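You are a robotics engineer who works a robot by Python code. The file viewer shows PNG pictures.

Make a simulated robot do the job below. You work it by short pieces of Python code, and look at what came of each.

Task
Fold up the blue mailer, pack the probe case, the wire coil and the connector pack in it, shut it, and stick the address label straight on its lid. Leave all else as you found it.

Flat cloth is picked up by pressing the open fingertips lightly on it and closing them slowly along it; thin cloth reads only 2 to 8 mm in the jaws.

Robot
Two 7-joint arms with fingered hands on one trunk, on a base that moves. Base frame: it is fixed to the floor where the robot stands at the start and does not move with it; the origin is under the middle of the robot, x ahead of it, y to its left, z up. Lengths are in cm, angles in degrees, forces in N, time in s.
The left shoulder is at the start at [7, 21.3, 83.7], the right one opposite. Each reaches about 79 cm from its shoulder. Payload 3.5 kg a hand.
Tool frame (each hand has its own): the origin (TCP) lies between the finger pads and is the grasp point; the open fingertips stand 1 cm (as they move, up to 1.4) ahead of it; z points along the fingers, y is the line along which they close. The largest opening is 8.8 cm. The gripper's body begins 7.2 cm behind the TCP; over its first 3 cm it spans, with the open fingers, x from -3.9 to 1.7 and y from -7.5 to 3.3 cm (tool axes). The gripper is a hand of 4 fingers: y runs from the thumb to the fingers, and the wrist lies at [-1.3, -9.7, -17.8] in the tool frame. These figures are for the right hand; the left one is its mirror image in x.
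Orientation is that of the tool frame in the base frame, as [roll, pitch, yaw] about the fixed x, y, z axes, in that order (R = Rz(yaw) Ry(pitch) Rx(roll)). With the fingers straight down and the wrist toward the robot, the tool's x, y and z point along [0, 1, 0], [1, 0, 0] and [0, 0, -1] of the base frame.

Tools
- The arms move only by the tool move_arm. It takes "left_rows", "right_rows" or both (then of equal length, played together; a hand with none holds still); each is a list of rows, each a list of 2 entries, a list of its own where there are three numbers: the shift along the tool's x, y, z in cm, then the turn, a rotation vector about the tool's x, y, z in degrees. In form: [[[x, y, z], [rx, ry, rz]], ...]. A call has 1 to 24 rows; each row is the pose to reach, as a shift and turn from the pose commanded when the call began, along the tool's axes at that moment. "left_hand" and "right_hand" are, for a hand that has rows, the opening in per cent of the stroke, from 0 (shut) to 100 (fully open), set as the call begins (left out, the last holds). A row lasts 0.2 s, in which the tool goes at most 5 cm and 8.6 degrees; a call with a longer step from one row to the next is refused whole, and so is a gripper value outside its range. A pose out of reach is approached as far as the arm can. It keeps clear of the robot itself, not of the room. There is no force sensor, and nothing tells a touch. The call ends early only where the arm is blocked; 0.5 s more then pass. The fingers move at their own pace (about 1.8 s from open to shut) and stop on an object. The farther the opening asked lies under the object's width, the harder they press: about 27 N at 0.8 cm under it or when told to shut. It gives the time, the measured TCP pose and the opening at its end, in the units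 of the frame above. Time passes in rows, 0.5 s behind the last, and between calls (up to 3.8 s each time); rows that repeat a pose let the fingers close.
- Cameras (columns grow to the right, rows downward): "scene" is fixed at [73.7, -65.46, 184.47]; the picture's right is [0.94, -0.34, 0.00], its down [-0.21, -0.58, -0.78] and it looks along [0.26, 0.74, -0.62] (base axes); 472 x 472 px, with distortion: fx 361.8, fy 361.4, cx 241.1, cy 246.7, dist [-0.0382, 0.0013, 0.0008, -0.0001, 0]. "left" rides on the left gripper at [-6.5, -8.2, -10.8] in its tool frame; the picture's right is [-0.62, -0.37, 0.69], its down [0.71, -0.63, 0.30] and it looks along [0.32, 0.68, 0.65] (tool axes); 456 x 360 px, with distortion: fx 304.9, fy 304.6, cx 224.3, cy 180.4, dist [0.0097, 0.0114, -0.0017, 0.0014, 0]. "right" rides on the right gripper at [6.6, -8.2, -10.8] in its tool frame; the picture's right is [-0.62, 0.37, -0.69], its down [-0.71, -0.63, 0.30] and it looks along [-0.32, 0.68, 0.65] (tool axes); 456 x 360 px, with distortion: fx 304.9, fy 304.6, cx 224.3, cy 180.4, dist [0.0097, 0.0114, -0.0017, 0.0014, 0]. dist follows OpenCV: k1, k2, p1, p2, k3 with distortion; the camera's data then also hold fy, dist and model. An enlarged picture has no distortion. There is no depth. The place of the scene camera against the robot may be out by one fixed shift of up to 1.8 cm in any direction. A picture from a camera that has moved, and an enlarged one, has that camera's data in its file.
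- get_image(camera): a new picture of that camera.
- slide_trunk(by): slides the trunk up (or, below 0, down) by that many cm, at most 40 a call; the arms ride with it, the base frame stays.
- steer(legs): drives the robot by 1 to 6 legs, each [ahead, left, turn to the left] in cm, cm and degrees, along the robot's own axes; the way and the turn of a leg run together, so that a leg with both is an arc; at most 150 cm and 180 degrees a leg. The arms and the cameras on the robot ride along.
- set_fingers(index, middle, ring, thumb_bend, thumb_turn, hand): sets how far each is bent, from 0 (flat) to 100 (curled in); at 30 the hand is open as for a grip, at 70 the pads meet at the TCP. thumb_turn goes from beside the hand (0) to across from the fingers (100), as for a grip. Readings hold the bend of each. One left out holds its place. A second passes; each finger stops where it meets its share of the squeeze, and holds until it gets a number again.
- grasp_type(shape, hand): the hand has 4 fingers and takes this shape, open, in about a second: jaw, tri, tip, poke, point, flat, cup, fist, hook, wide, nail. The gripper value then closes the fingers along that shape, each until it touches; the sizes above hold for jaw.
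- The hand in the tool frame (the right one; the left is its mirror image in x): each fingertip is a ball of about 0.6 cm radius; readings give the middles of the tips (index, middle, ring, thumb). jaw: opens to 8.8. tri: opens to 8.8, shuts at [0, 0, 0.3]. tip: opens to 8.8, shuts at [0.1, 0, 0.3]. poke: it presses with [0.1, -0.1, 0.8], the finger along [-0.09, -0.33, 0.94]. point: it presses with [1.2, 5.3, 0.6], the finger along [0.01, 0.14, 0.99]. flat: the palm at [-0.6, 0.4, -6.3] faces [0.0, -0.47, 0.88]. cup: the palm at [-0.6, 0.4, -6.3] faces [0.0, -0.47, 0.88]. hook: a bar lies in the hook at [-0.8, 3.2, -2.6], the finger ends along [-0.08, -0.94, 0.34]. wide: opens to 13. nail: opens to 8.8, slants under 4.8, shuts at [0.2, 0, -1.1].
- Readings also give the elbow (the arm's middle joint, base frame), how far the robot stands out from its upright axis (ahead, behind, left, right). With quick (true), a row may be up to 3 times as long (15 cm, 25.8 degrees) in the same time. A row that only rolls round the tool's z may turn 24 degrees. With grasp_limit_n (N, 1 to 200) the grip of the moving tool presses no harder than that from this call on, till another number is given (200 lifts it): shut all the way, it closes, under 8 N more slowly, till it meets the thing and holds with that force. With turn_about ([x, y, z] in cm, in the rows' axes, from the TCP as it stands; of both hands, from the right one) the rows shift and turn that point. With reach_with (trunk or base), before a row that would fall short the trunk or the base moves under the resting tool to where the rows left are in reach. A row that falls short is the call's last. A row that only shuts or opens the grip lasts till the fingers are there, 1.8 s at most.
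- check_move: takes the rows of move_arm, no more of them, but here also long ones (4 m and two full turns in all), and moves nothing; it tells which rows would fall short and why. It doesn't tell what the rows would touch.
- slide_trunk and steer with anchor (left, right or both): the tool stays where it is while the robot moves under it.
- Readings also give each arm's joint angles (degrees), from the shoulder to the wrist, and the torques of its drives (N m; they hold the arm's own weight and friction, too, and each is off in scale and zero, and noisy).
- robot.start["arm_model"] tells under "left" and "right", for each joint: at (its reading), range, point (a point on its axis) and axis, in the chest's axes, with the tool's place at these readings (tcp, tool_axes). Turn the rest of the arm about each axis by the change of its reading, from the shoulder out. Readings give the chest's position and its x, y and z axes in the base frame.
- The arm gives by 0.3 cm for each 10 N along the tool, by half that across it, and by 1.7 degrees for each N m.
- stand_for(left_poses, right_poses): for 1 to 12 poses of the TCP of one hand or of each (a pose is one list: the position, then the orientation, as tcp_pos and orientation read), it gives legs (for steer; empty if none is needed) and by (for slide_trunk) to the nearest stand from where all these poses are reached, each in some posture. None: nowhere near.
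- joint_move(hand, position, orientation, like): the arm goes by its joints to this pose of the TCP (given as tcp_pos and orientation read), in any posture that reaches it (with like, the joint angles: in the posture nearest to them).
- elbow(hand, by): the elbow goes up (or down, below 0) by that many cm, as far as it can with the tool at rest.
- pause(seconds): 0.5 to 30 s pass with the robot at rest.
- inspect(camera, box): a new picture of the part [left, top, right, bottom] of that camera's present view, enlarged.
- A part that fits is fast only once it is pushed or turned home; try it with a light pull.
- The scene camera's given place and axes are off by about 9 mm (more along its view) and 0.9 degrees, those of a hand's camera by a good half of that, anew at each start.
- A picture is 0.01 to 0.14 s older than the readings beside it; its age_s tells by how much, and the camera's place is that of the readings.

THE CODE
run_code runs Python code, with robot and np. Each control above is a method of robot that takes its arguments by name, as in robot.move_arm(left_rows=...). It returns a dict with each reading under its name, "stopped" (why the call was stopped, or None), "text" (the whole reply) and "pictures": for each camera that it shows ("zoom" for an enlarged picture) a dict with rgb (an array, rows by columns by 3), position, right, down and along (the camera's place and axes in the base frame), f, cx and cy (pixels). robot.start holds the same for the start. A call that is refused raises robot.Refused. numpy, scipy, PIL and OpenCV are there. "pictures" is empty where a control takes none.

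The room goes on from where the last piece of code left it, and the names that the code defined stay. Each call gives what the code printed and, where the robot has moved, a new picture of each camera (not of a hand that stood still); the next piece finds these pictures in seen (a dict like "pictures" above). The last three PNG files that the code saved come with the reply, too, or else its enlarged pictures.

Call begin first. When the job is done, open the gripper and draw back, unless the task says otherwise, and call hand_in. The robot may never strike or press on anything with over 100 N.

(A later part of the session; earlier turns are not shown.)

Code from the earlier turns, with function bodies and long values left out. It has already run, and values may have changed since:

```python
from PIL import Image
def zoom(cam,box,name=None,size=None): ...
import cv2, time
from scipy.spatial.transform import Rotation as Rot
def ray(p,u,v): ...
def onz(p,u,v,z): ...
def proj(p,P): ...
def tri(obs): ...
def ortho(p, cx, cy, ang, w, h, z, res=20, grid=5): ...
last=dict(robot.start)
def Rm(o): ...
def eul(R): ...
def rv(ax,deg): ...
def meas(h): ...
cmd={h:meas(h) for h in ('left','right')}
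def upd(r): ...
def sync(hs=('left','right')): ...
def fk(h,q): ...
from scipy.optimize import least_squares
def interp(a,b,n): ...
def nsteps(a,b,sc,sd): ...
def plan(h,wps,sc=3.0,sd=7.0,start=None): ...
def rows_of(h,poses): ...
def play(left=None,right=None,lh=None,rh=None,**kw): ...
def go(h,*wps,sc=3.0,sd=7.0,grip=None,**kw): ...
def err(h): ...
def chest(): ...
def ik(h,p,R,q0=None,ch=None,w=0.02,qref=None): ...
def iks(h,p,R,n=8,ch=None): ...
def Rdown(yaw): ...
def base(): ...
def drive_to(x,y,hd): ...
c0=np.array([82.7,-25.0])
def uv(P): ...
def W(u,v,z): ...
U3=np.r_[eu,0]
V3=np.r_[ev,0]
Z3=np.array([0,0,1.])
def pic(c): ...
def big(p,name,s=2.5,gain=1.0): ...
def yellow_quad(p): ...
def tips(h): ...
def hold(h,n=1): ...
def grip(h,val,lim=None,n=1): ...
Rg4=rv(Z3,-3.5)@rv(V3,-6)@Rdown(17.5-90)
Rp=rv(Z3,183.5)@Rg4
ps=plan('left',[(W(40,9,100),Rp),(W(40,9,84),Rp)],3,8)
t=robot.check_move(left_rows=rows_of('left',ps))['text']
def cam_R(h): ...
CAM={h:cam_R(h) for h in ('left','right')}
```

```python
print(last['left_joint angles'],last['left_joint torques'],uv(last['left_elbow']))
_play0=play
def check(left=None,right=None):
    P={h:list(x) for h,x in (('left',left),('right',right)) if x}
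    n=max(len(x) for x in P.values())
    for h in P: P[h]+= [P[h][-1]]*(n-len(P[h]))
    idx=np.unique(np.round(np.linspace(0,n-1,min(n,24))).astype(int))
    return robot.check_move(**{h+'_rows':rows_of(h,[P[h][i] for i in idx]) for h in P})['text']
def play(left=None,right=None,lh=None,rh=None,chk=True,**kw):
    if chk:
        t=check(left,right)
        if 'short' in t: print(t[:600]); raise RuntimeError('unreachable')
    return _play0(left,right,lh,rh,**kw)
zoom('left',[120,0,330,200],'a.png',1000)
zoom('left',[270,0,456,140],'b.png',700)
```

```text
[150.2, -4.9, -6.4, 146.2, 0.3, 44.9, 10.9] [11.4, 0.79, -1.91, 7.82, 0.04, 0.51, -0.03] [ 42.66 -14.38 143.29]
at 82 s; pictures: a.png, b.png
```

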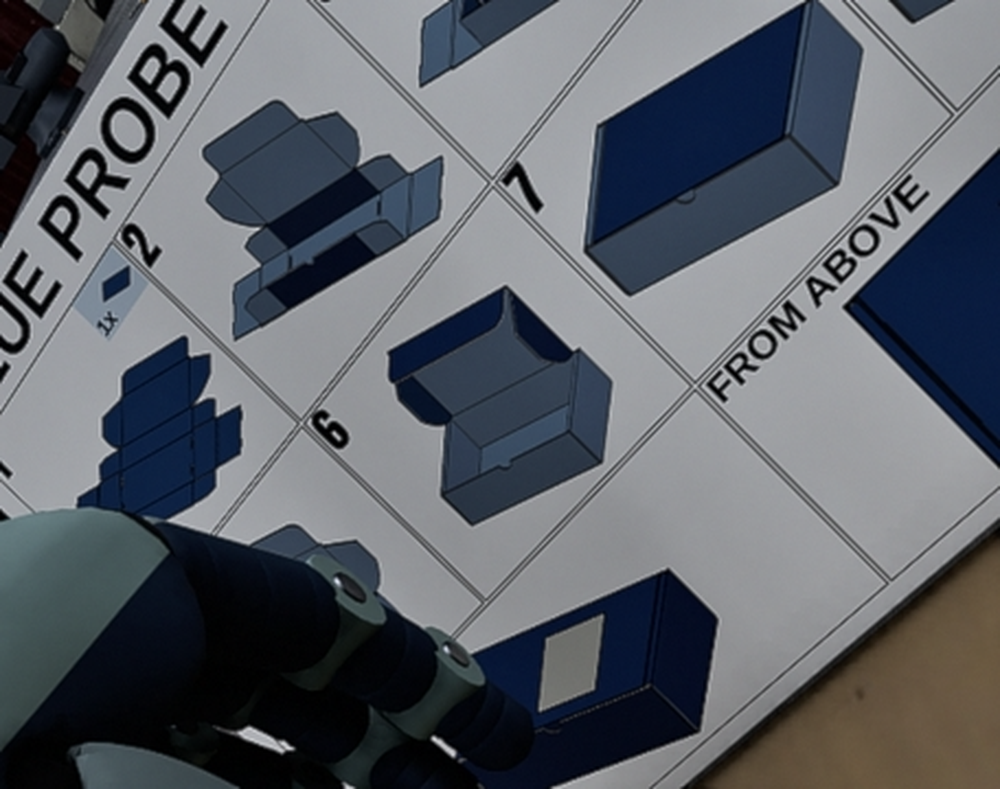

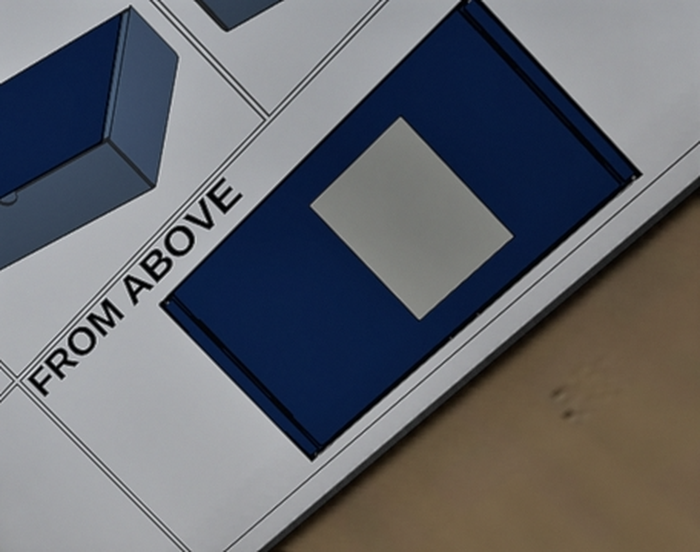

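```python
H=cv2.getPerspectiveTransform(np.float32([(163,302),(470,-3),(641,176),(313,460)]),np.float32([(-13,8.2),(13,8.2),(13,-8.2),(-13,-8.2)]))
print(cv2.perspectiveTransform(np.float32([[(310,206),(401,116),(514,236),(421,320)]]),H))
go('left',(W(38,12,100),Rdown(107.5)),sc=3)
print(last['left_joint angles'])
upd(robot.steer(legs=[[-2,-27,0]])); sync(); print(uv(base()[:2]),base(),last['chest position'])
print(uv(last['left_tcp_pos']),uv(last['right_tcp_pos']),last['right_joint angles'])
```

```text
[[[-1.82  5.66]
  [ 5.75  5.73]
  [ 5.69 -5.6 ]
  [-1.71 -5.69]]]
[153.9, 1.5, -9.4, 131.4, -8.1, 16.1, -7.4]
[ 89.07 -40.84] [179.93 -37.17 106.9 ] [178.8, -33.09, 119.72]
[65.81  9.58 99.95] [125.56   8.85 130.87] [169.2, -6.3, -54.6, 89.0, -60.4, -40.2, 9.6]
at 86 s; pictures: scene, right, left
```

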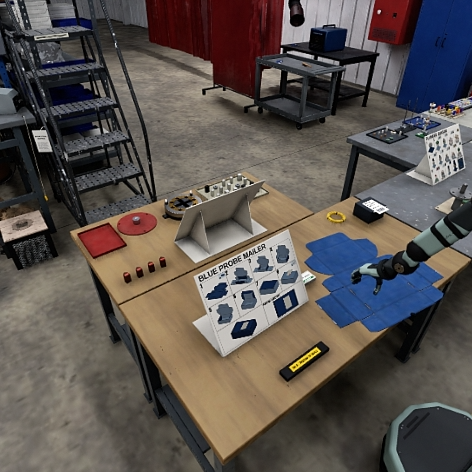

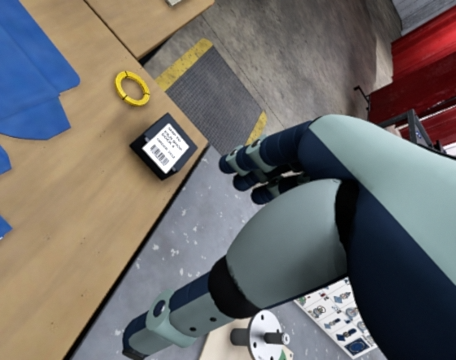

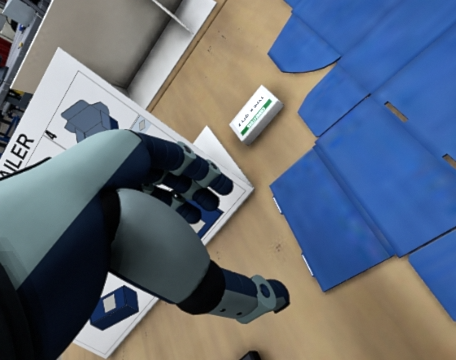

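```python
RT=np.stack([U3,V3,Z3],1); oT=np.r_[c0,0]   # table->world
def meas(h): return RT.T@(np.array(last[h+'_tcp_pos'],float)-oT), RT.T@Rm(last[h+'_orientation'])
def chest(): return RT.T@(np.array(last['chest position'])-oT), RT.T@np.array(last['chest axes']).T
sync()
X3,Y3=np.array([1.,0,0]),np.array([0,1.,0])
CAL={c:np.zeros(6) for c in ('left','right','scene')}
def conv(p,c):
    q=dict(p); q['cam']=c; q['raw']=(RT.T@(p['position']-oT), RT.T@np.stack([p['right'],p['down'],p['along']],1)); return applycal(q)
def applycal(q,cal=None):
    k=(cal or CAL)[q['cam']]; o,R=q['raw']; q=dict(q)
    R2=R@Rot.from_rotvec(np.radians(k[3:])).as_matrix(); q['position']=o+R@k[:3]; q['right'],q['down'],q['along']=R2.T
    return q
def pic(c): return conv(robot.get_image(camera=c)['pictures'][c],c)
def zoom(cam,box,name=None,size=None,gain=1.0):
    p=conv(robot.inspect(camera=cam,box=[int(b) for b in box])['pictures']['zoom'],cam)
    if name: big(p,name,(size or 700)/p['rgb'].shape[1],gain)
    return p
def jmove(h,p,R,like=None):
    a=dict(hand=h,position=[float(x) for x in RT@np.array(p,float)+oT],orientation=[float(x) for x in eul(RT@R)])
    if like is not None: a['like']=[float(x) for x in like]
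    r=upd(robot.joint_move(**a)); cmd[h]=(np.array(p,float),R); print('jmove',h,err(h),last[h+'_joint angles']); return r
def P3(*a): return np.array(a,float)
views=[]
sz=zoom('scene',[295,210,455,345])
q,e,pts=ik('right',P3(108,12,104),Rdown(90),q0=[120,20,30,120,30,30,0]); print(q,e,pts[3])
jmove('right',P3(108,12,104),Rdown(90),like=q)
for pl,Rl,pr,Rr in [(P3(70,14,104),Rdown(90),P3(108,14,104),Rdown(90)),
                    (P3(72,10,96),Rdown(65),P3(106,10,96),Rdown(115)),
                    (P3(68,18,108),rv(X3,-10)@Rdown(105),P3(110,18,108),rv(X3,-10)@Rdown(75)),
                    (P3(74,8,104),rv(Y3,-15)@rv(X3,10)@Rdown(80),P3(104,8,104),rv(Y3,15)@rv(X3,10)@Rdown(100))]:
    try:
        play(left=plan('left',[(pl,Rl)],4,8),right=plan('right',[(pr,Rr)],4,8)); upd(robot.pause(seconds=0.5))
        views+= [pic('left'),pic('right')]; print(last['left_joint angles'],last['right_joint angles'])
    except RuntimeError as e: print(e)
Image.fromarray(np.vstack([np.hstack([v['rgb'] for v in views[i::2]]) for i in (0,1)])).save('a.png')
```

```text
[138.38  38.69  49.31 122.93  56.1   11.48 -12.36] 0.0012396117656819478 [127.46 -11.89 135.84]
jmove right (array([-0.04,  0.  ,  0.08]), array([-0.2,  0.1, -0.1])) [140.7, 37.6, 46.1, 123.6, 53.5, 10.9, -11.5]
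[156.3, -4.3, -2.7, 121.6, -4.5, 4.3, 2.6] [138.3, 37.0, 46.9, 118.8, 52.7, 10.2, -15.1]
[143.8, 3.6, -6.3, 126.2, -20.6, 16.7, -31.5] [129.0, 45.0, 40.6, 124.8, 32.6, 17.1, -46.2]
[153.5, -6.4, -2.7, 101.9, 3.3, -24.1, 15.0] [137.7, 25.3, 46.9, 94.9, 62.7, -11.6, -12.9]
[159.5, 10.3, -4.2, 140.8, -18.6, 28.1, -16.9] [138.0, 54.8, 46.9, 140.0, 39.8, 28.6, -21.0]
at 97 s; pictures: scene, right, left, a.png
```

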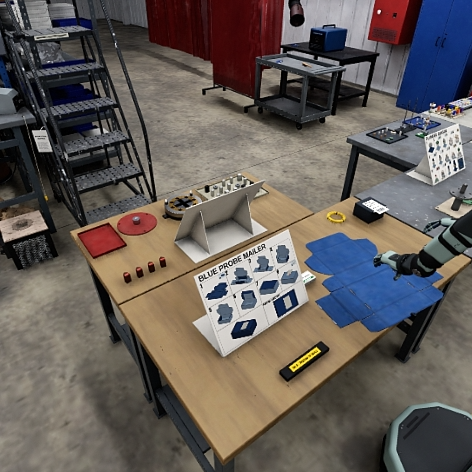

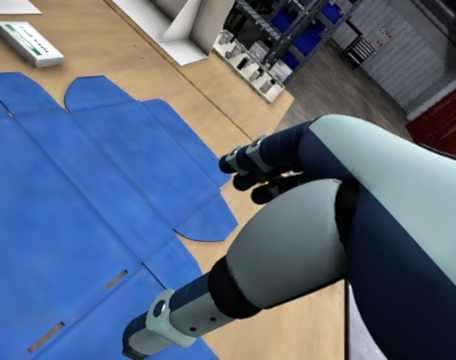

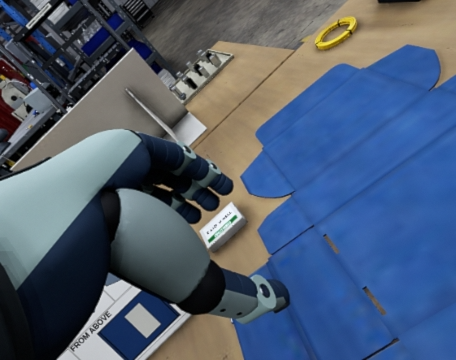

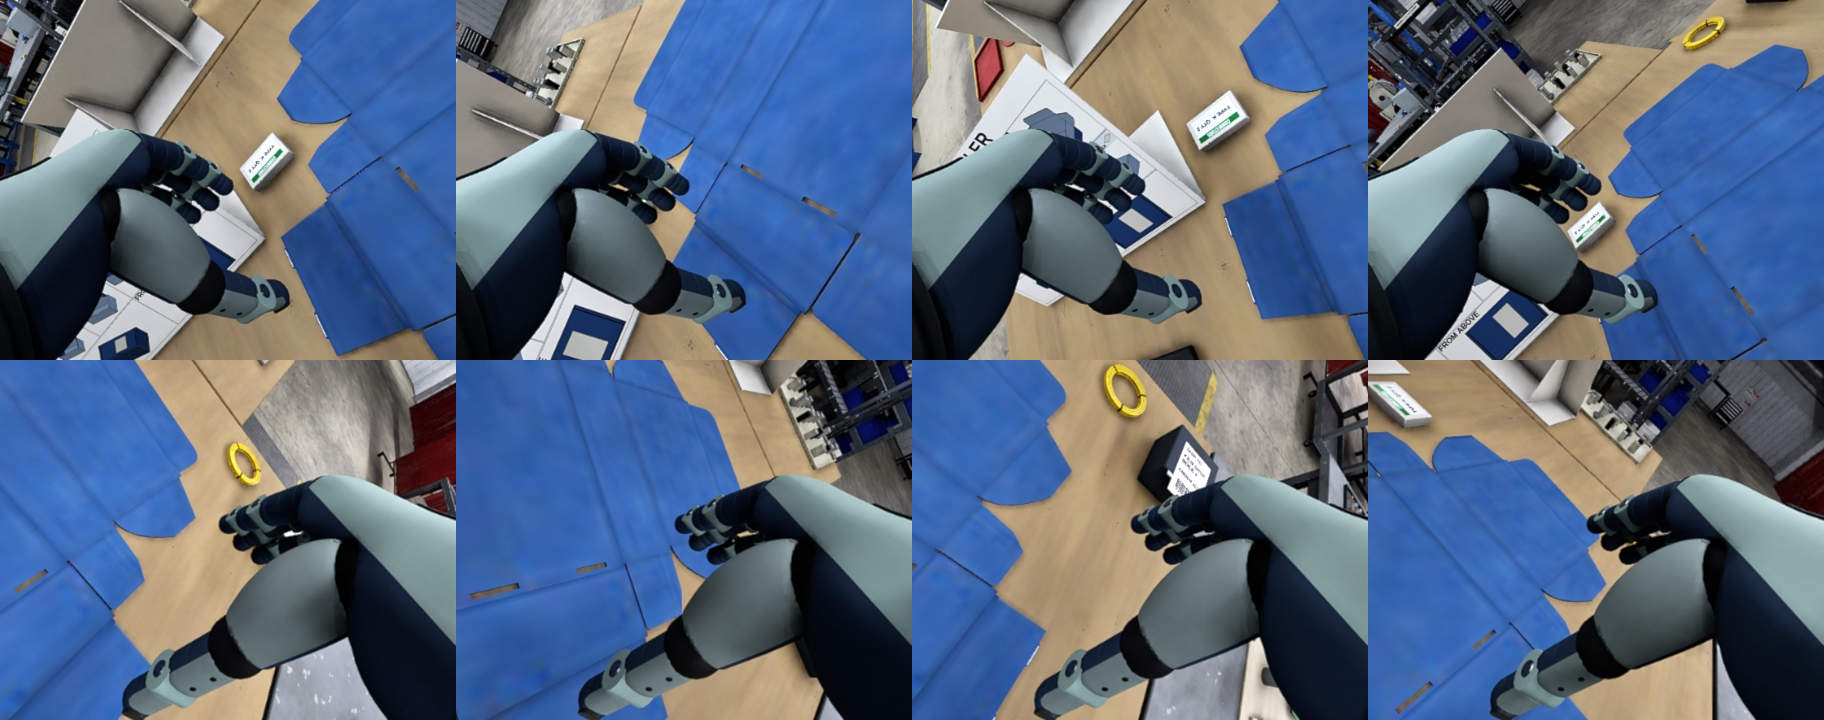

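```python
from scipy.spatial import cKDTree
from skimage import measure
```

```text
Traceback (most recent call last):
  File "code31", line 2, in <module>
    from skimage import measure
ModuleNotFoundError: No module named 'skimage'
at 97 s; pictures: none, as the robot has not moved
```

```python
from scipy.spatial import cKDTree
import scipy.ndimage as ndi
HM={'left':np.array([(0,160),(60,140),(110,118),(150,122),(200,140),(245,180),(228,232),(222,255),(262,265),(305,285),(312,350),(285,356),(200,325),(150,305),(110,290),(70,360),(0,360)]),
    'right':np.array([(456,150),(400,128),(330,102),(290,115),(215,148),(208,175),(238,210),(225,245),(195,270),(150,288),(112,330),(115,360),(170,360),(250,325),(300,308),(350,295),(370,360),(456,360)])}
def blue_edges(p,hm=None):
    im=p['rgb'].astype(np.float32); s=(im[...,2]-im[...,0])/(im.sum(2)+30)
    s=cv2.GaussianBlur(s,(0,0),0.7)
    blue=(s>0.14)&(im[...,2]>60); wood=(s<-0.06)
    lab,n=ndi.label(blue); sz_=ndi.sum(blue,lab,range(1,n+1)); blue=np.isin(lab,1+np.where(sz_>4000)[0])
    near=ndi.binary_dilation(blue,iterations=2)&ndi.binary_dilation(wood,iterations=2)
    if hm is not None:
        m=np.zeros(s.shape,np.uint8); cv2.fillPoly(m,[hm.astype(np.int32)],1); near&=m==0
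    t=s-0.08; pts=[]
    y,x=np.where((t[:,:-1]*t[:,1:]<0)&near[:,:-1]); pts.append(np.c_[x+t[y,x]/(t[y,x]-t[y,x+1]),y])
    y,x=np.where((t[:-1]*t[1:]<0)&near[:-1]); pts.append(np.c_[x,y+t[y,x]/(t[y,x]-t[y+1,x])])
    return np.vstack(pts)
def normpts(p,px):
    px=np.array(px,float)
    if p.get('dist') is not None:
        K=np.array([[p['f'],0,p['cx']],[0,p.get('fy',p['f']),p['cy']],[0,0,1.]]); xy=cv2.undistortPoints(px[:,None],K,np.array(p['dist'],float))[:,0]
    else: xy=(px-[p['cx'],p['cy']])/p['f']
    return np.c_[xy,np.ones(len(xy))]
def back(p,N,z):
    d=N@np.stack([p['right'],p['down'],p['along']]); return p['position']+d*((z-p['position'][2])/d[:,2])[:,None]
Ns=[normpts(v,blue_edges(v,HM[v['cam']])) for v in views]
sz2=sz; Nz=normpts(sz2,blue_edges(sz2))
print([len(n) for n in Ns],len(Nz))
def unpack(x): return dict(left=x[0:6],right=x[6:12],scene=x[12:18]),x[18]
x=np.zeros(19); x[18]=79.85
sig=np.r_[[.35]*3,[.4]*3,[.35]*3,[.4]*3,[.8,.8,1.5],[.7]*3,0.15]; x0=x.copy()
for it,thr in enumerate([3,2,1.2,.8,.5,.4,.4]):
    cal,h=unpack(x); ref=back(applycal(sz2,cal),Nz,h)[:,:2]; T=cKDTree(ref)
    nb=T.query(ref,8)[1]; nrm=np.array([np.linalg.svd(ref[i]-ref[i].mean(0))[2][1] for i in nb])
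    M=[]
    for v,N in zip(views,Ns):
        d,j=T.query(back(applycal(v,cal),N,h)[:,:2]); ok=np.where(d<thr)[0][::2]; M.append((ok,j[ok]))
    def f(x):
        cal,h=unpack(x); ref=back(applycal(sz2,cal),Nz,h)[:,:2]; r=[]
        for v,N,(ok,j) in zip(views,Ns,M):
            r.append(((back(applycal(v,cal),N[ok],h)[:,:2]-ref[j])*nrm[j]).sum(1)/0.15*0.15)
        return np.r_[np.concatenate(r),(x-x0)/sig]
    s=least_squares(f,x); x=s.x; print(it,sum(len(m[0]) for m in M),np.sqrt(np.mean(s.fun[:-19]**2)))
print(unpack(x))
```

```text
[690, 319, 482, 362, 723, 351, 603, 436] 1322
0 1801 0.7033855581971603
1 1786 0.15145637069102405
2 1777 0.10639122187649472
3 1756 0.07724288283974286
4 1740 0.05939251528254969
5 1737 0.05894605006139119
6 1737 0.05901976883526551
({'left': array([ 0.18,  0.24, -0.82,  0.07, -0.01, -0.39]), 'right': array([ 0.13,  0.2 ,  0.33, -0.48,  0.18,  0.05]), 'scene': array([-0.43, -0.55,  1.77, -0.03,  0.01, -1.2 ])}, np.float64(79.92339100434141))
at 97 s; pictures: none, as the robot has not moved
```

```python
cal,h=unpack(x); CAL.update({k:v.copy() for k,v in cal.items()})
def tips(h):
    p,R=meas(h); return np.array(last[h+'_fingertips'])@R.T+p
def draw_tips(p,hs=('left','right'),s=1.5,gain=1.5):
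    im=cv2.resize(np.clip(p['rgb']*gain,0,255).astype(np.uint8),None,fx=s,fy=s,interpolation=cv2.INTER_CUBIC)
    for h in hs:
        T=tips(h); px=proj(p,T); d=(T-p['position'])@p['along']
        for (a,b),dd in zip(px,d):
            if dd>1: cv2.circle(im,(int((a+.5)*s),int((b+.5)*s)),int(0.6*p['f']/dd*s),(255,0,0),1)
    return im
play(left=hold('left'),lh=100)
upd(robot.pause(seconds=1))
a=zoom('left',[150,130,330,360]); b=zoom('right',[100,130,280,360])
Image.fromarray(np.hstack([draw_tips(a,['left'],1.8),draw_tips(b,['right'],1.8)])).save('a.png'); print(a['rgb'].shape)
```

```text
(360, 456, 3)
at 99 s; pictures: scene, left, a.png
```

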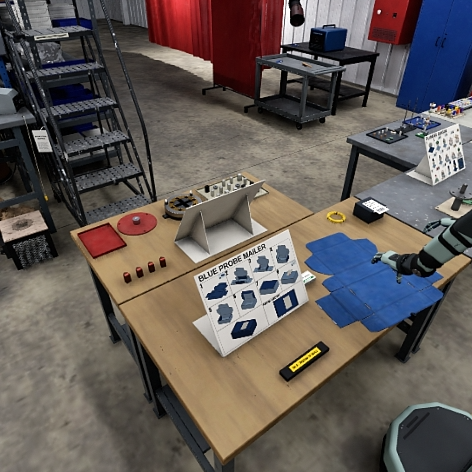

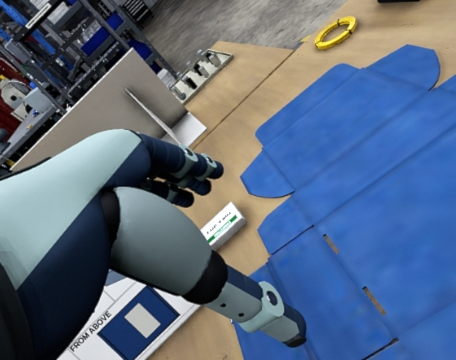

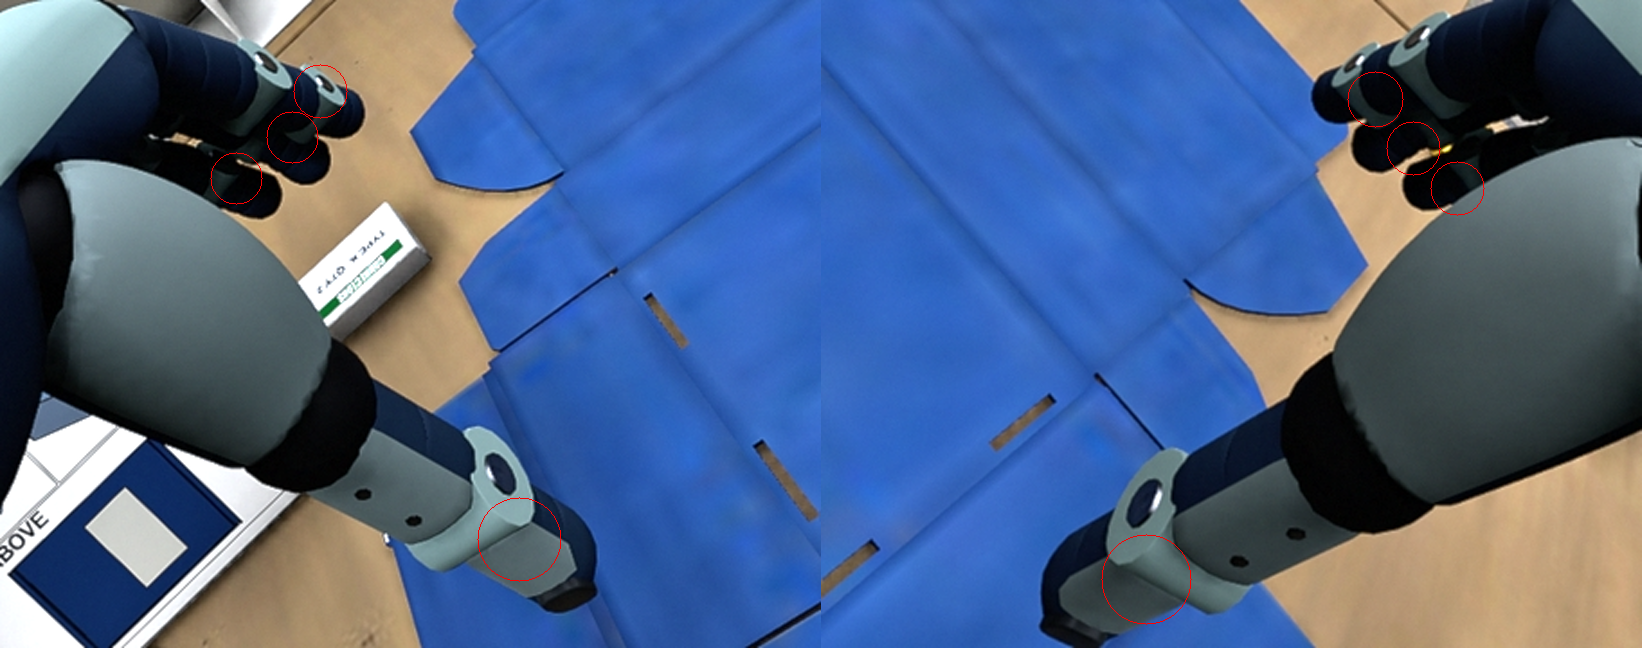

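```python
tipobs=[]
za,zb=a,b
def rec(p,h,pxs,s):
    T=tips(h); pp,R=meas(h)
    for i,px in enumerate(pxs):
        if px is not None: tipobs.append((p,h,T[i].copy(),R.copy(),np.array(px,float)/s-0.5,i))
rec(za,'left',[(340,113),(305,159),(255,192)],1.8); rec(zb,'right',[(516,97),(557,147),(607,185)],1.8)
play(left=plan('left',[(P3(78,12,98),Rdown(60))],3,8),right=plan('right',[(P3(100,20,90),Rdown(120))],3,8)); upd(robot.pause(seconds=.5))
def zoom_at(cam,P,half,name=None,size=700,gain=1.0,asp=None):
    p=pic(cam); c=proj(p,P).mean(0); H_,W_=p['rgb'].shape[:2]
    hx=half; hy=half*H_/W_
    x0=np.clip(c[0]-hx,0,W_-2*hx); y0=np.clip(c[1]-hy,0,H_-2*hy)
    return zoom(cam,[x0,y0,x0+2*hx,y0+2*hy],name,size,gain)
z1=zoom_at('left',tips('right'),70); z2=zoom_at('scene',tips('right'),40)
Image.fromarray(draw_tips(z1,['right'],2)).save('a.png'); Image.fromarray(draw_tips(z2,['right','left'],2)).save('b.png')
```

```text
at 102 s; pictures: scene, right, left, a.png, b.png
```

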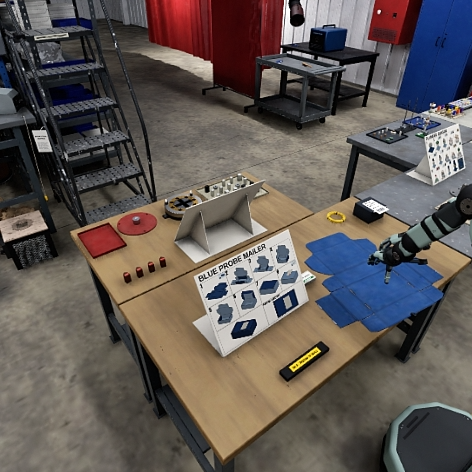

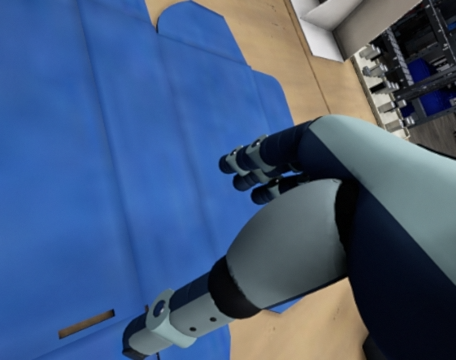

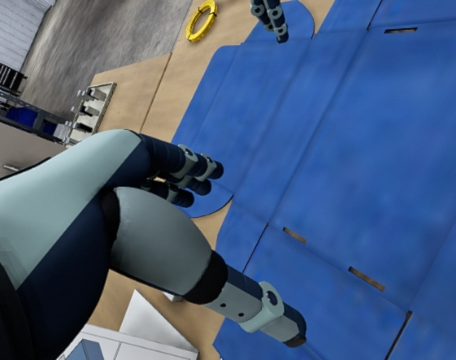

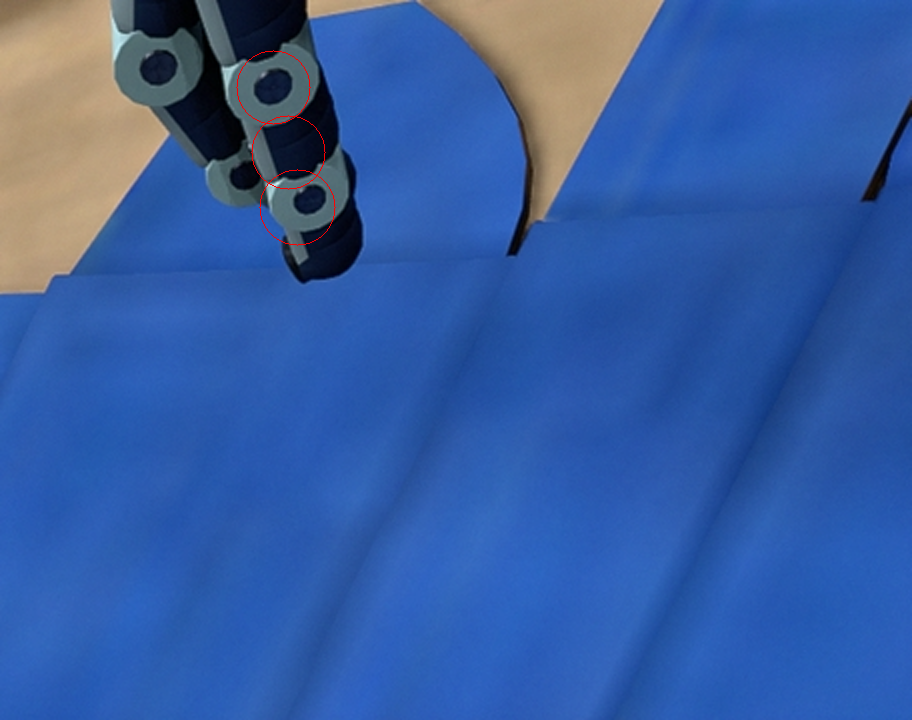

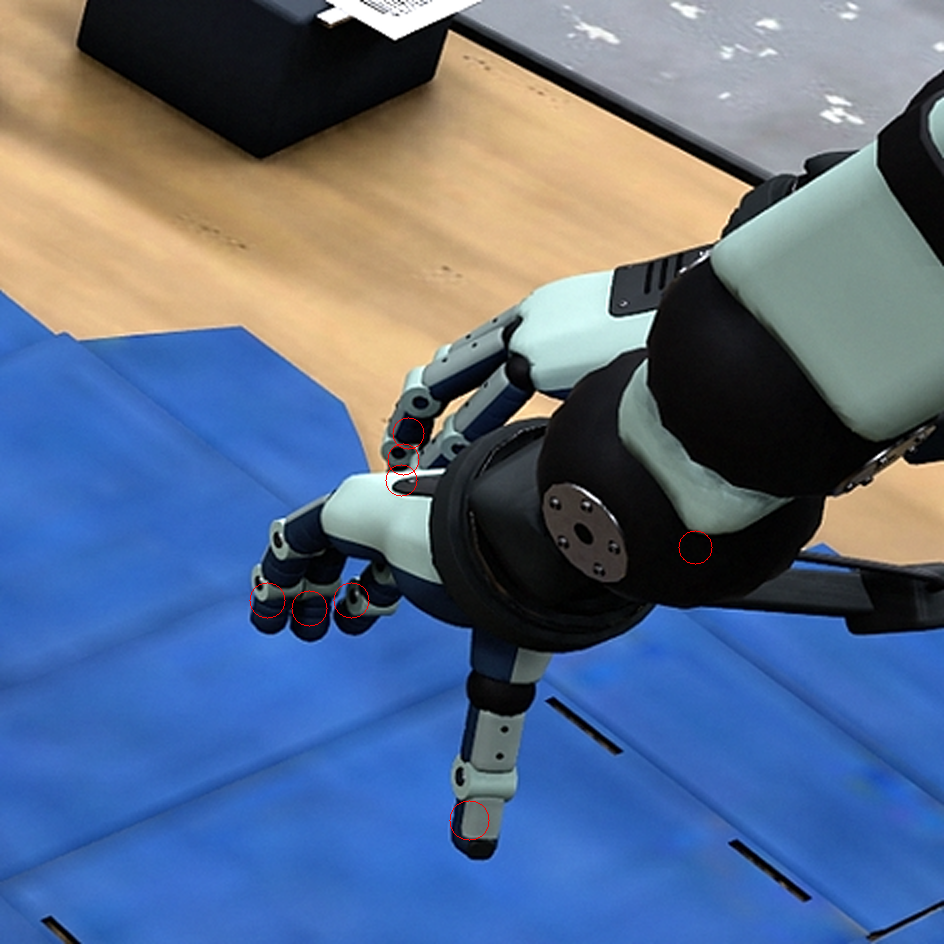

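```python
rec(z1,'right',[(323,243)],2)
play(left=plan('left',[(P3(76,10,90),rv(Y3,-15)@Rdown(50))],3,8),right=plan('right',[(P3(94,14,83),Rdown(90))],3,8))
for z in (82,81.6,81.3,81.0,80.8,80.6):
    go('right',(P3(94,14,z),None),sc=.5); upd(robot.pause(seconds=.5)); e=err('right')
    print(z,e[0],e[1],last['right_bend'],tips('right')[:,2],last['right_joint torques'][:4])
    if e[0][2]>0.35: break
z1=zoom_at('left',tips('right')[:3],60); z3=zoom_at('left',tips('right')[3:],60)
Image.fromarray(np.hstack([draw_tips(z1,['right'],1.5),draw_tips(z3,['right'],1.5)])).save('a.png')
```

```text
82 [-0.06 -0.21  0.01] [-0.   0.1  0.4] [30.0, 30.0, 30.0, 30.0, 97.0] [81.89 81.78 81.99 81.86] [15.34, 1.37, 5.03, -0.99]
81.6 [-0.03  0.01  0.05] [-0.   0.1  0.4] [30.0, 30.0, 30.0, 30.0, 97.0] [81.53 81.42 81.63 81.5 ] [15.55, 0.61, 4.8, -1.09]
81.3 [ 0.14  0.09 -0.03] [-0.   0.1  0.4] [30.0, 30.0, 30.0, 30.0, 97.0] [81.15 81.04 81.25 81.12] [15.6, 0.92, 5.06, -1.09]
81.0 [0.06 0.28 0.11] [0.6 0.1 0.2] [30.0, 30.0, 30.0, 30.0, 97.0] [81.04 80.9  81.14 80.91] [14.12, 0.87, 3.98, -1.49]
80.8 [0.19 0.3  0.29] [0.8 0.1 0.2] [30.0, 30.0, 30.0, 30.0, 97.0] [81.04 80.9  81.14 80.87] [13.71, 1.28, 3.59, -1.39]
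80.6 [0.13 0.43 0.43] [ 1.1 -0.  -0.2] [30.0, 30.0, 30.0, 29.0, 97.0] [81.   80.75 81.11 80.78] [12.55, 1.43, 3.25, -1.72]
at 112 s; pictures: scene, right, left, a.png
```

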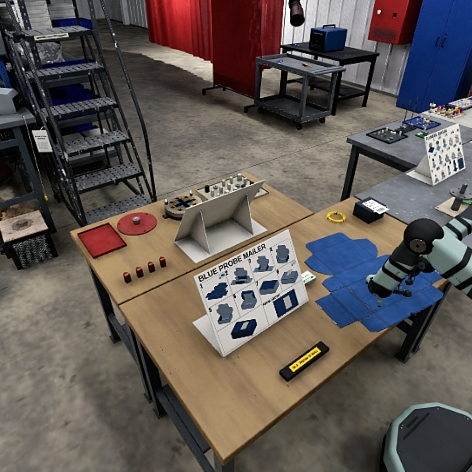

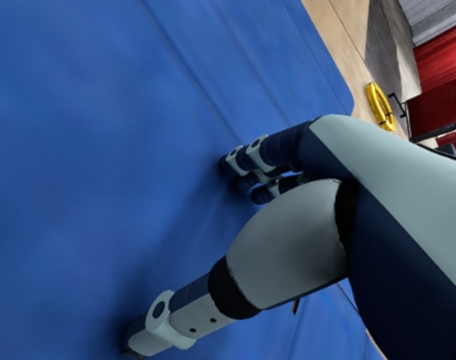

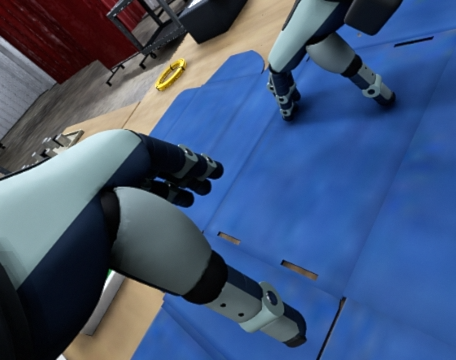

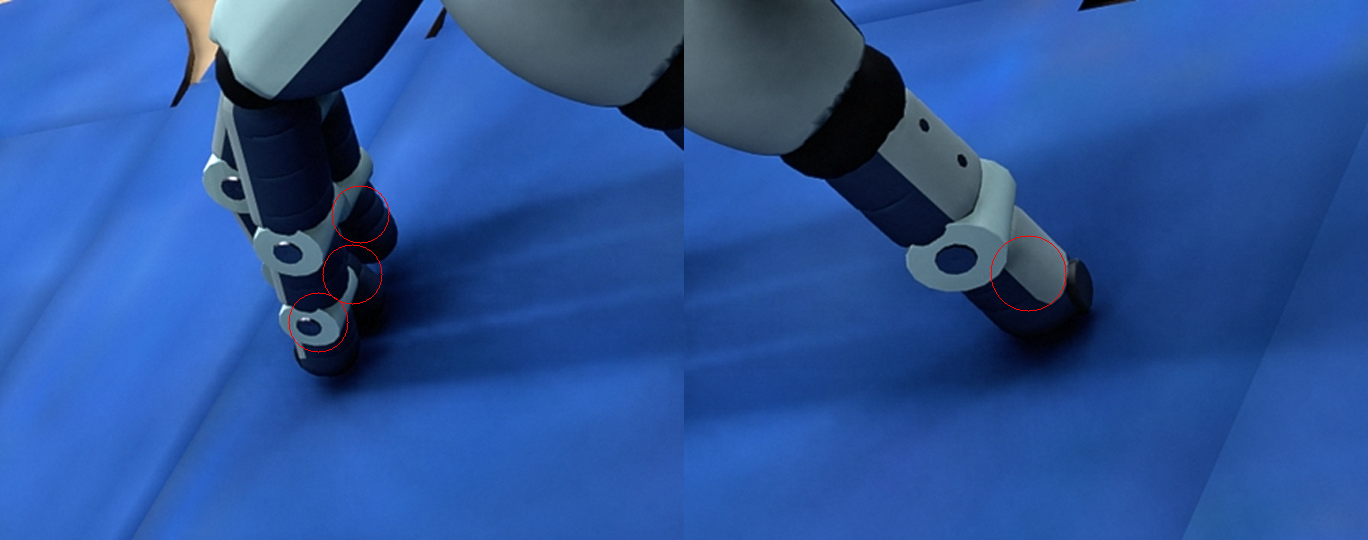

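```python
rec(z1,'right',[(328,346),None,(367,232)],1.5)
go('right',(P3(100,14,92),None),sc=3)
for pl,Rl,pr,Rr in [(P3(72,12,92),rv(Y3,-30)@Rdown(75),P3(108,12,92),rv(Y3,30)@Rdown(105)),
                    (P3(76,14,90),rv(Y3,15)@rv(X3,-15)@Rdown(90),P3(106,14,90),rv(Y3,-15)@rv(X3,-15)@Rdown(90)),
                    (P3(76,8,92),rv(Y3,5)@Rdown(40),P3(106,8,92),rv(Y3,-5)@Rdown(140)),
                    (P3(78,14,88),rv(X3,35)@Rdown(80),P3(102,14,88),rv(X3,35)@Rdown(100)),
                    (P3(84,20,93),Rdown(120),P3(108,20,93),Rdown(75)),
                    (P3(72,10,96),Rdown(75),P3(108,10,96),Rdown(105))]:
    try:
        play(left=plan('left',[(pl,Rl)],4,8),right=plan('right',[(pr,Rr)],4,8)); upd(robot.pause(seconds=0.5))
        views+= [pic('left'),pic('right')]
    except RuntimeError as e: print(e)
Ns=[normpts(v,blue_edges(v,HM[v['cam']])) for v in views]
x=np.r_[x[:19],0,0,0]; x0=np.zeros(22); x0[18]=80; sig=np.r_[[.35]*3,[.4]*3,[.35]*3,[.4]*3,[.8,.8,1.5],[.7]*3,1,.3,.3,1.0]
for it,thr in enumerate([1,.8,.5,.4,.4,.4]):
    cal,h=unpack(x); ref=back(applycal(sz2,cal),Nz,h)[:,:2]; T=cKDTree(ref)
    nb=T.query(ref,8)[1]; nrm=np.array([np.linalg.svd(ref[i]-ref[i].mean(0))[2][1] for i in nb])
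    M=[]
    for v,N in zip(views,Ns):
        d,j=T.query(back(applycal(v,cal),N,h)[:,:2]); ok=np.where(d<thr)[0][::2]; M.append((ok,j[ok]))
    def f(x):
        cal,h=unpack(x); ref=back(applycal(sz2,cal),Nz,h)[:,:2]; r=[]
        for v,N,(ok,j) in zip(views,Ns,M):
            r.append(((back(applycal(v,cal),N[ok],h)[:,:2]-ref[j])*nrm[j]).sum(1))
        for p,hh,Tp,R,px,i in tipobs:
            q=applycal(p,cal); o,d=ray(q,*px); X=Tp+R@(x[19:22]*[1 if hh=='right' else -1,1,1]); r.append(np.cross(X-o,d)/0.2)
        return np.r_[np.concatenate(r),(x-x0)/sig]
    s=least_squares(f,x); x=s.x; n_=sum(len(m[0]) for m in M); print(it,n_,np.sqrt(np.mean(s.fun[:n_]**2)))
print(unpack(x),x[19:]); print(np.sqrt(np.diag(np.linalg.inv(s.jac.T@s.jac)))); print(s.fun[n_:-22].reshape(-1,3)*.2)
```

```text
left hand would fall short: row 4, 5, 6 (row 4: joint 3, 7 at its end (1 is at the shoulder); short by 1.9 cm and 5.0 degrees; another posture of the arm reaches the last pose; with reach_with the robot looks for a place from which the rows are in reach)
left fingertips at the last pose, as now bent (base frame): [[148.5, 11.2, 95.9], [147.1, 11.1, 95.7], [145.7, 11.0, 96.1], [148.5, 1.1, 96.0]]
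right fingertips at the last pose, as now bent (base frame): [[179.6, 20.9, 95.8], [180.8, 21.7, 95.7], [182.0, 22.5, 96.0], [185.4, 12.8, 95.9]]
unreachable
0 3440 0.10165659226137785
1 3418 0.08772358101183685
2 3400 0.08504270392224449
3 3394 0.08522246589362156
4 3395 0.0852002221933578
5 3395 0.08519581800974195
({'left': array([-0.05,  0.03, -1.19,  0.08, -0.12, -0.43]), 'right': array([ 0.67,  0.33,  0.3 , -0.2 ,  0.11,  0.13]), 'scene': array([-0.21, -0.79,  0.8 ,  0.04, -0.17, -1.23])}, np.float64(80.22463751593564)) [-0.02  0.02  0.21]
[0.13 0.1  0.08 0.12 0.1  0.07 0.14 0.13 0.1  0.14 0.13 0.09 0.36 0.36 0.38 0.12 0.13 0.09 0.09 0.15 0.18 0.21]
[[-0.14  0.04  0.09]
 [-0.06  0.12  0.21]
 [-0.01  0.04  0.06]
 [-0.04  0.09  0.15]
 [-0.05  0.07  0.1 ]
 [ 0.08  0.02  0.06]
 [-0.07  0.03 -0.02]
 [ 0.08  0.01  0.09]
 [ 0.15 -0.11  0.07]]
at 128 s; pictures: scene, right, left
```

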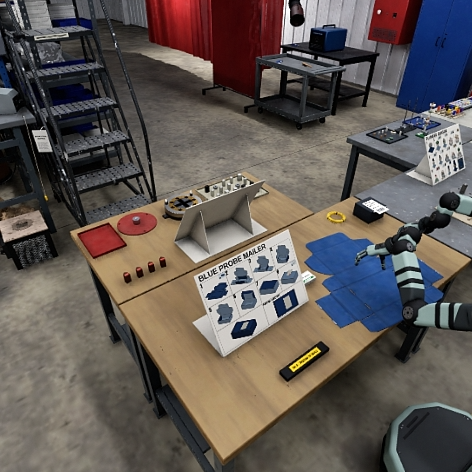

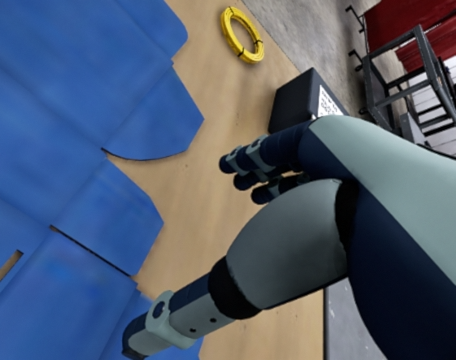

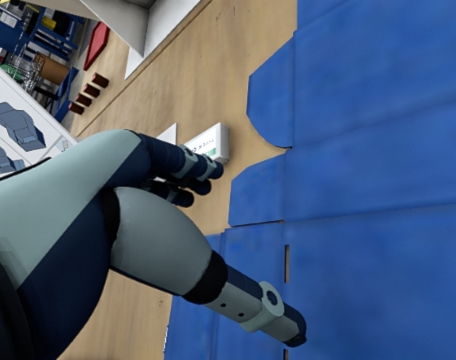

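```python
cal,h=unpack(x); CAL.update({k:v.copy() for k,v in cal.items()}); TZ=80.0; BZ=80.2
print(last['left_joint angles'],last['right_joint angles'])
q,e,pts=ik('left',P3(72,10,98),Rdown(80),q0=[120,20,30,120,30,30,0]); print(q,e)
sz2=applycal(sz2)
im=ortho(sz2,89,25,0,70,64,BZ,res=20)
Image.fromarray(np.clip(im.astype(float)*1.6,0,255).astype(np.uint8)).save('a.png')
```

```text
[44.1, -0.2, 149.3, 87.6, 38.8, 107.9, -87.6] [76.9, 34.8, 110.1, 92.8, 85.7, 46.1, -27.1]
[127.07  44.72  51.03 128.18  51.03  22.9  -23.57] 0.0015242487131998655
at 128 s; pictures: a.png
```

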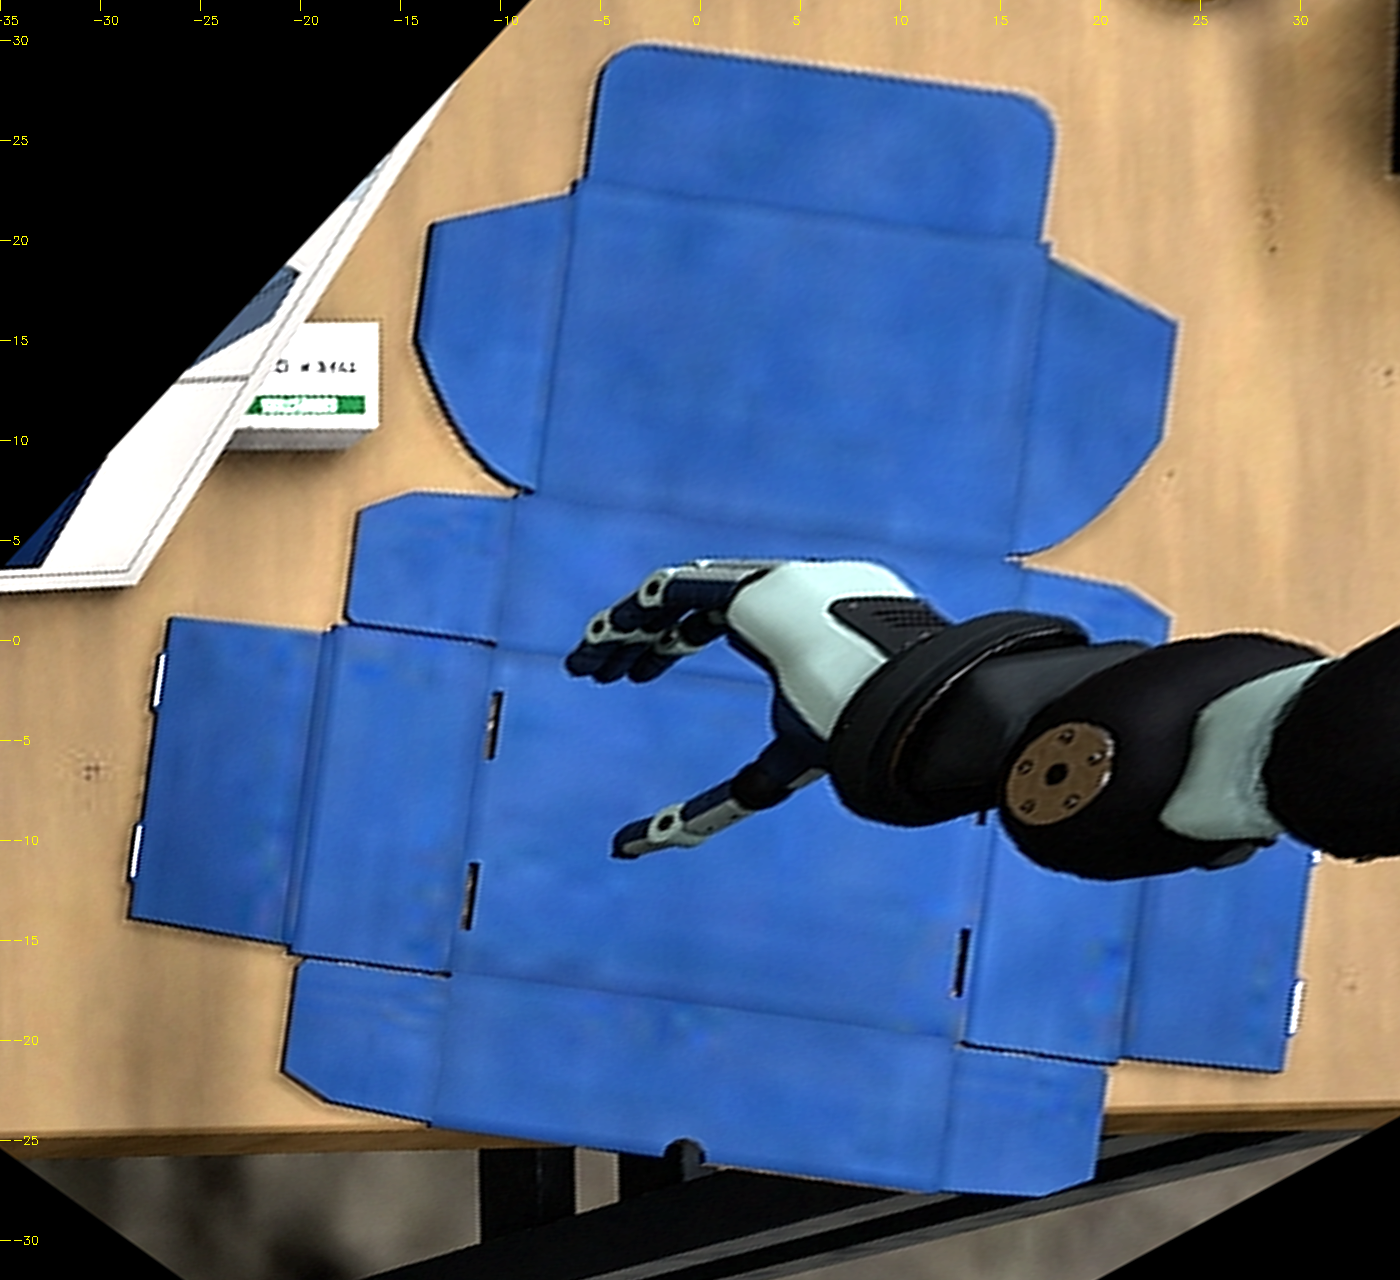

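```python
go('right',(P3(108,16,98),Rdown(100)),sc=3)
go('left',(P3(80,20,104),None),sc=3)
jmove('left',P3(72,10,100),Rdown(80),like=[135,30,35,128,35,23,-20])
jmove('right',P3(106,14,98),Rdown(100),like=[135,30,35,128,35,23,-20])
upd(robot.grasp_type(shape='nail',hand='right'))
play(left=plan('left',[(P3(78,10,93),rv(Y3,-20)@Rdown(55))],3,8),right=plan('right',[(P3(95,16,88),Rdown(90))],3,8))
ims=[]
for g in (100,50,25):
    play(right=hold('right'),rh=g); upd(robot.pause(seconds=.7)); print(g,last['right_gripper_width'],last['right_bend'],last['right_fingertips'])
    ims.append(draw_tips(zoom_at('left',meas('right')[0]+[0,0,2],75),['right'],1.3))
Image.fromarray(np.hstack(ims)).save('a.png'); print(last['left_joint angles'],last['right_joint angles'])
```

```text
jmove left (array([ 0.1 , -0.07,  0.  ]), array([-0.12, -0.08,  0.1 ])) [137.1, 40.1, 42.6, 129.1, 45.7, 18.1, -20.1]
jmove right (array([-0.  ,  0.04, -0.06]), array([-0.41,  0.03,  0.  ])) [140.4, 22.2, 23.3, 119.1, 22.0, 13.4, -18.9]
100 8.8 [30.0, 93.0, 95.0, 30.0, 97.0] [[0.09, 4.87, 0.22], [-0.78, -0.26, -3.91], [-2.15, -0.55, -4.67], [0.05, -5.03, 0.15]]
50 4.42 [57.0, 93.0, 95.0, 38.0, 100.0] [[-0.01, 2.77, -1.08], [-0.78, -0.26, -3.91], [-2.15, -0.55, -4.67], [-0.07, -2.74, -1.21]]
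25 2.18 [71.0, 93.0, 95.0, 50.0, 100.0] [[0.15, 1.71, -1.13], [-0.82, -0.31, -3.83], [-2.2, -0.54, -4.66], [0.11, -1.65, -1.22]]
[113.9, 52.5, 39.6, 120.1, 4.3, 10.3, -65.3] [117.9, -1.3, 33.4, 101.5, 35.2, 20.4, 7.7]
at 148 s; pictures: scene, right, left, a.png
```

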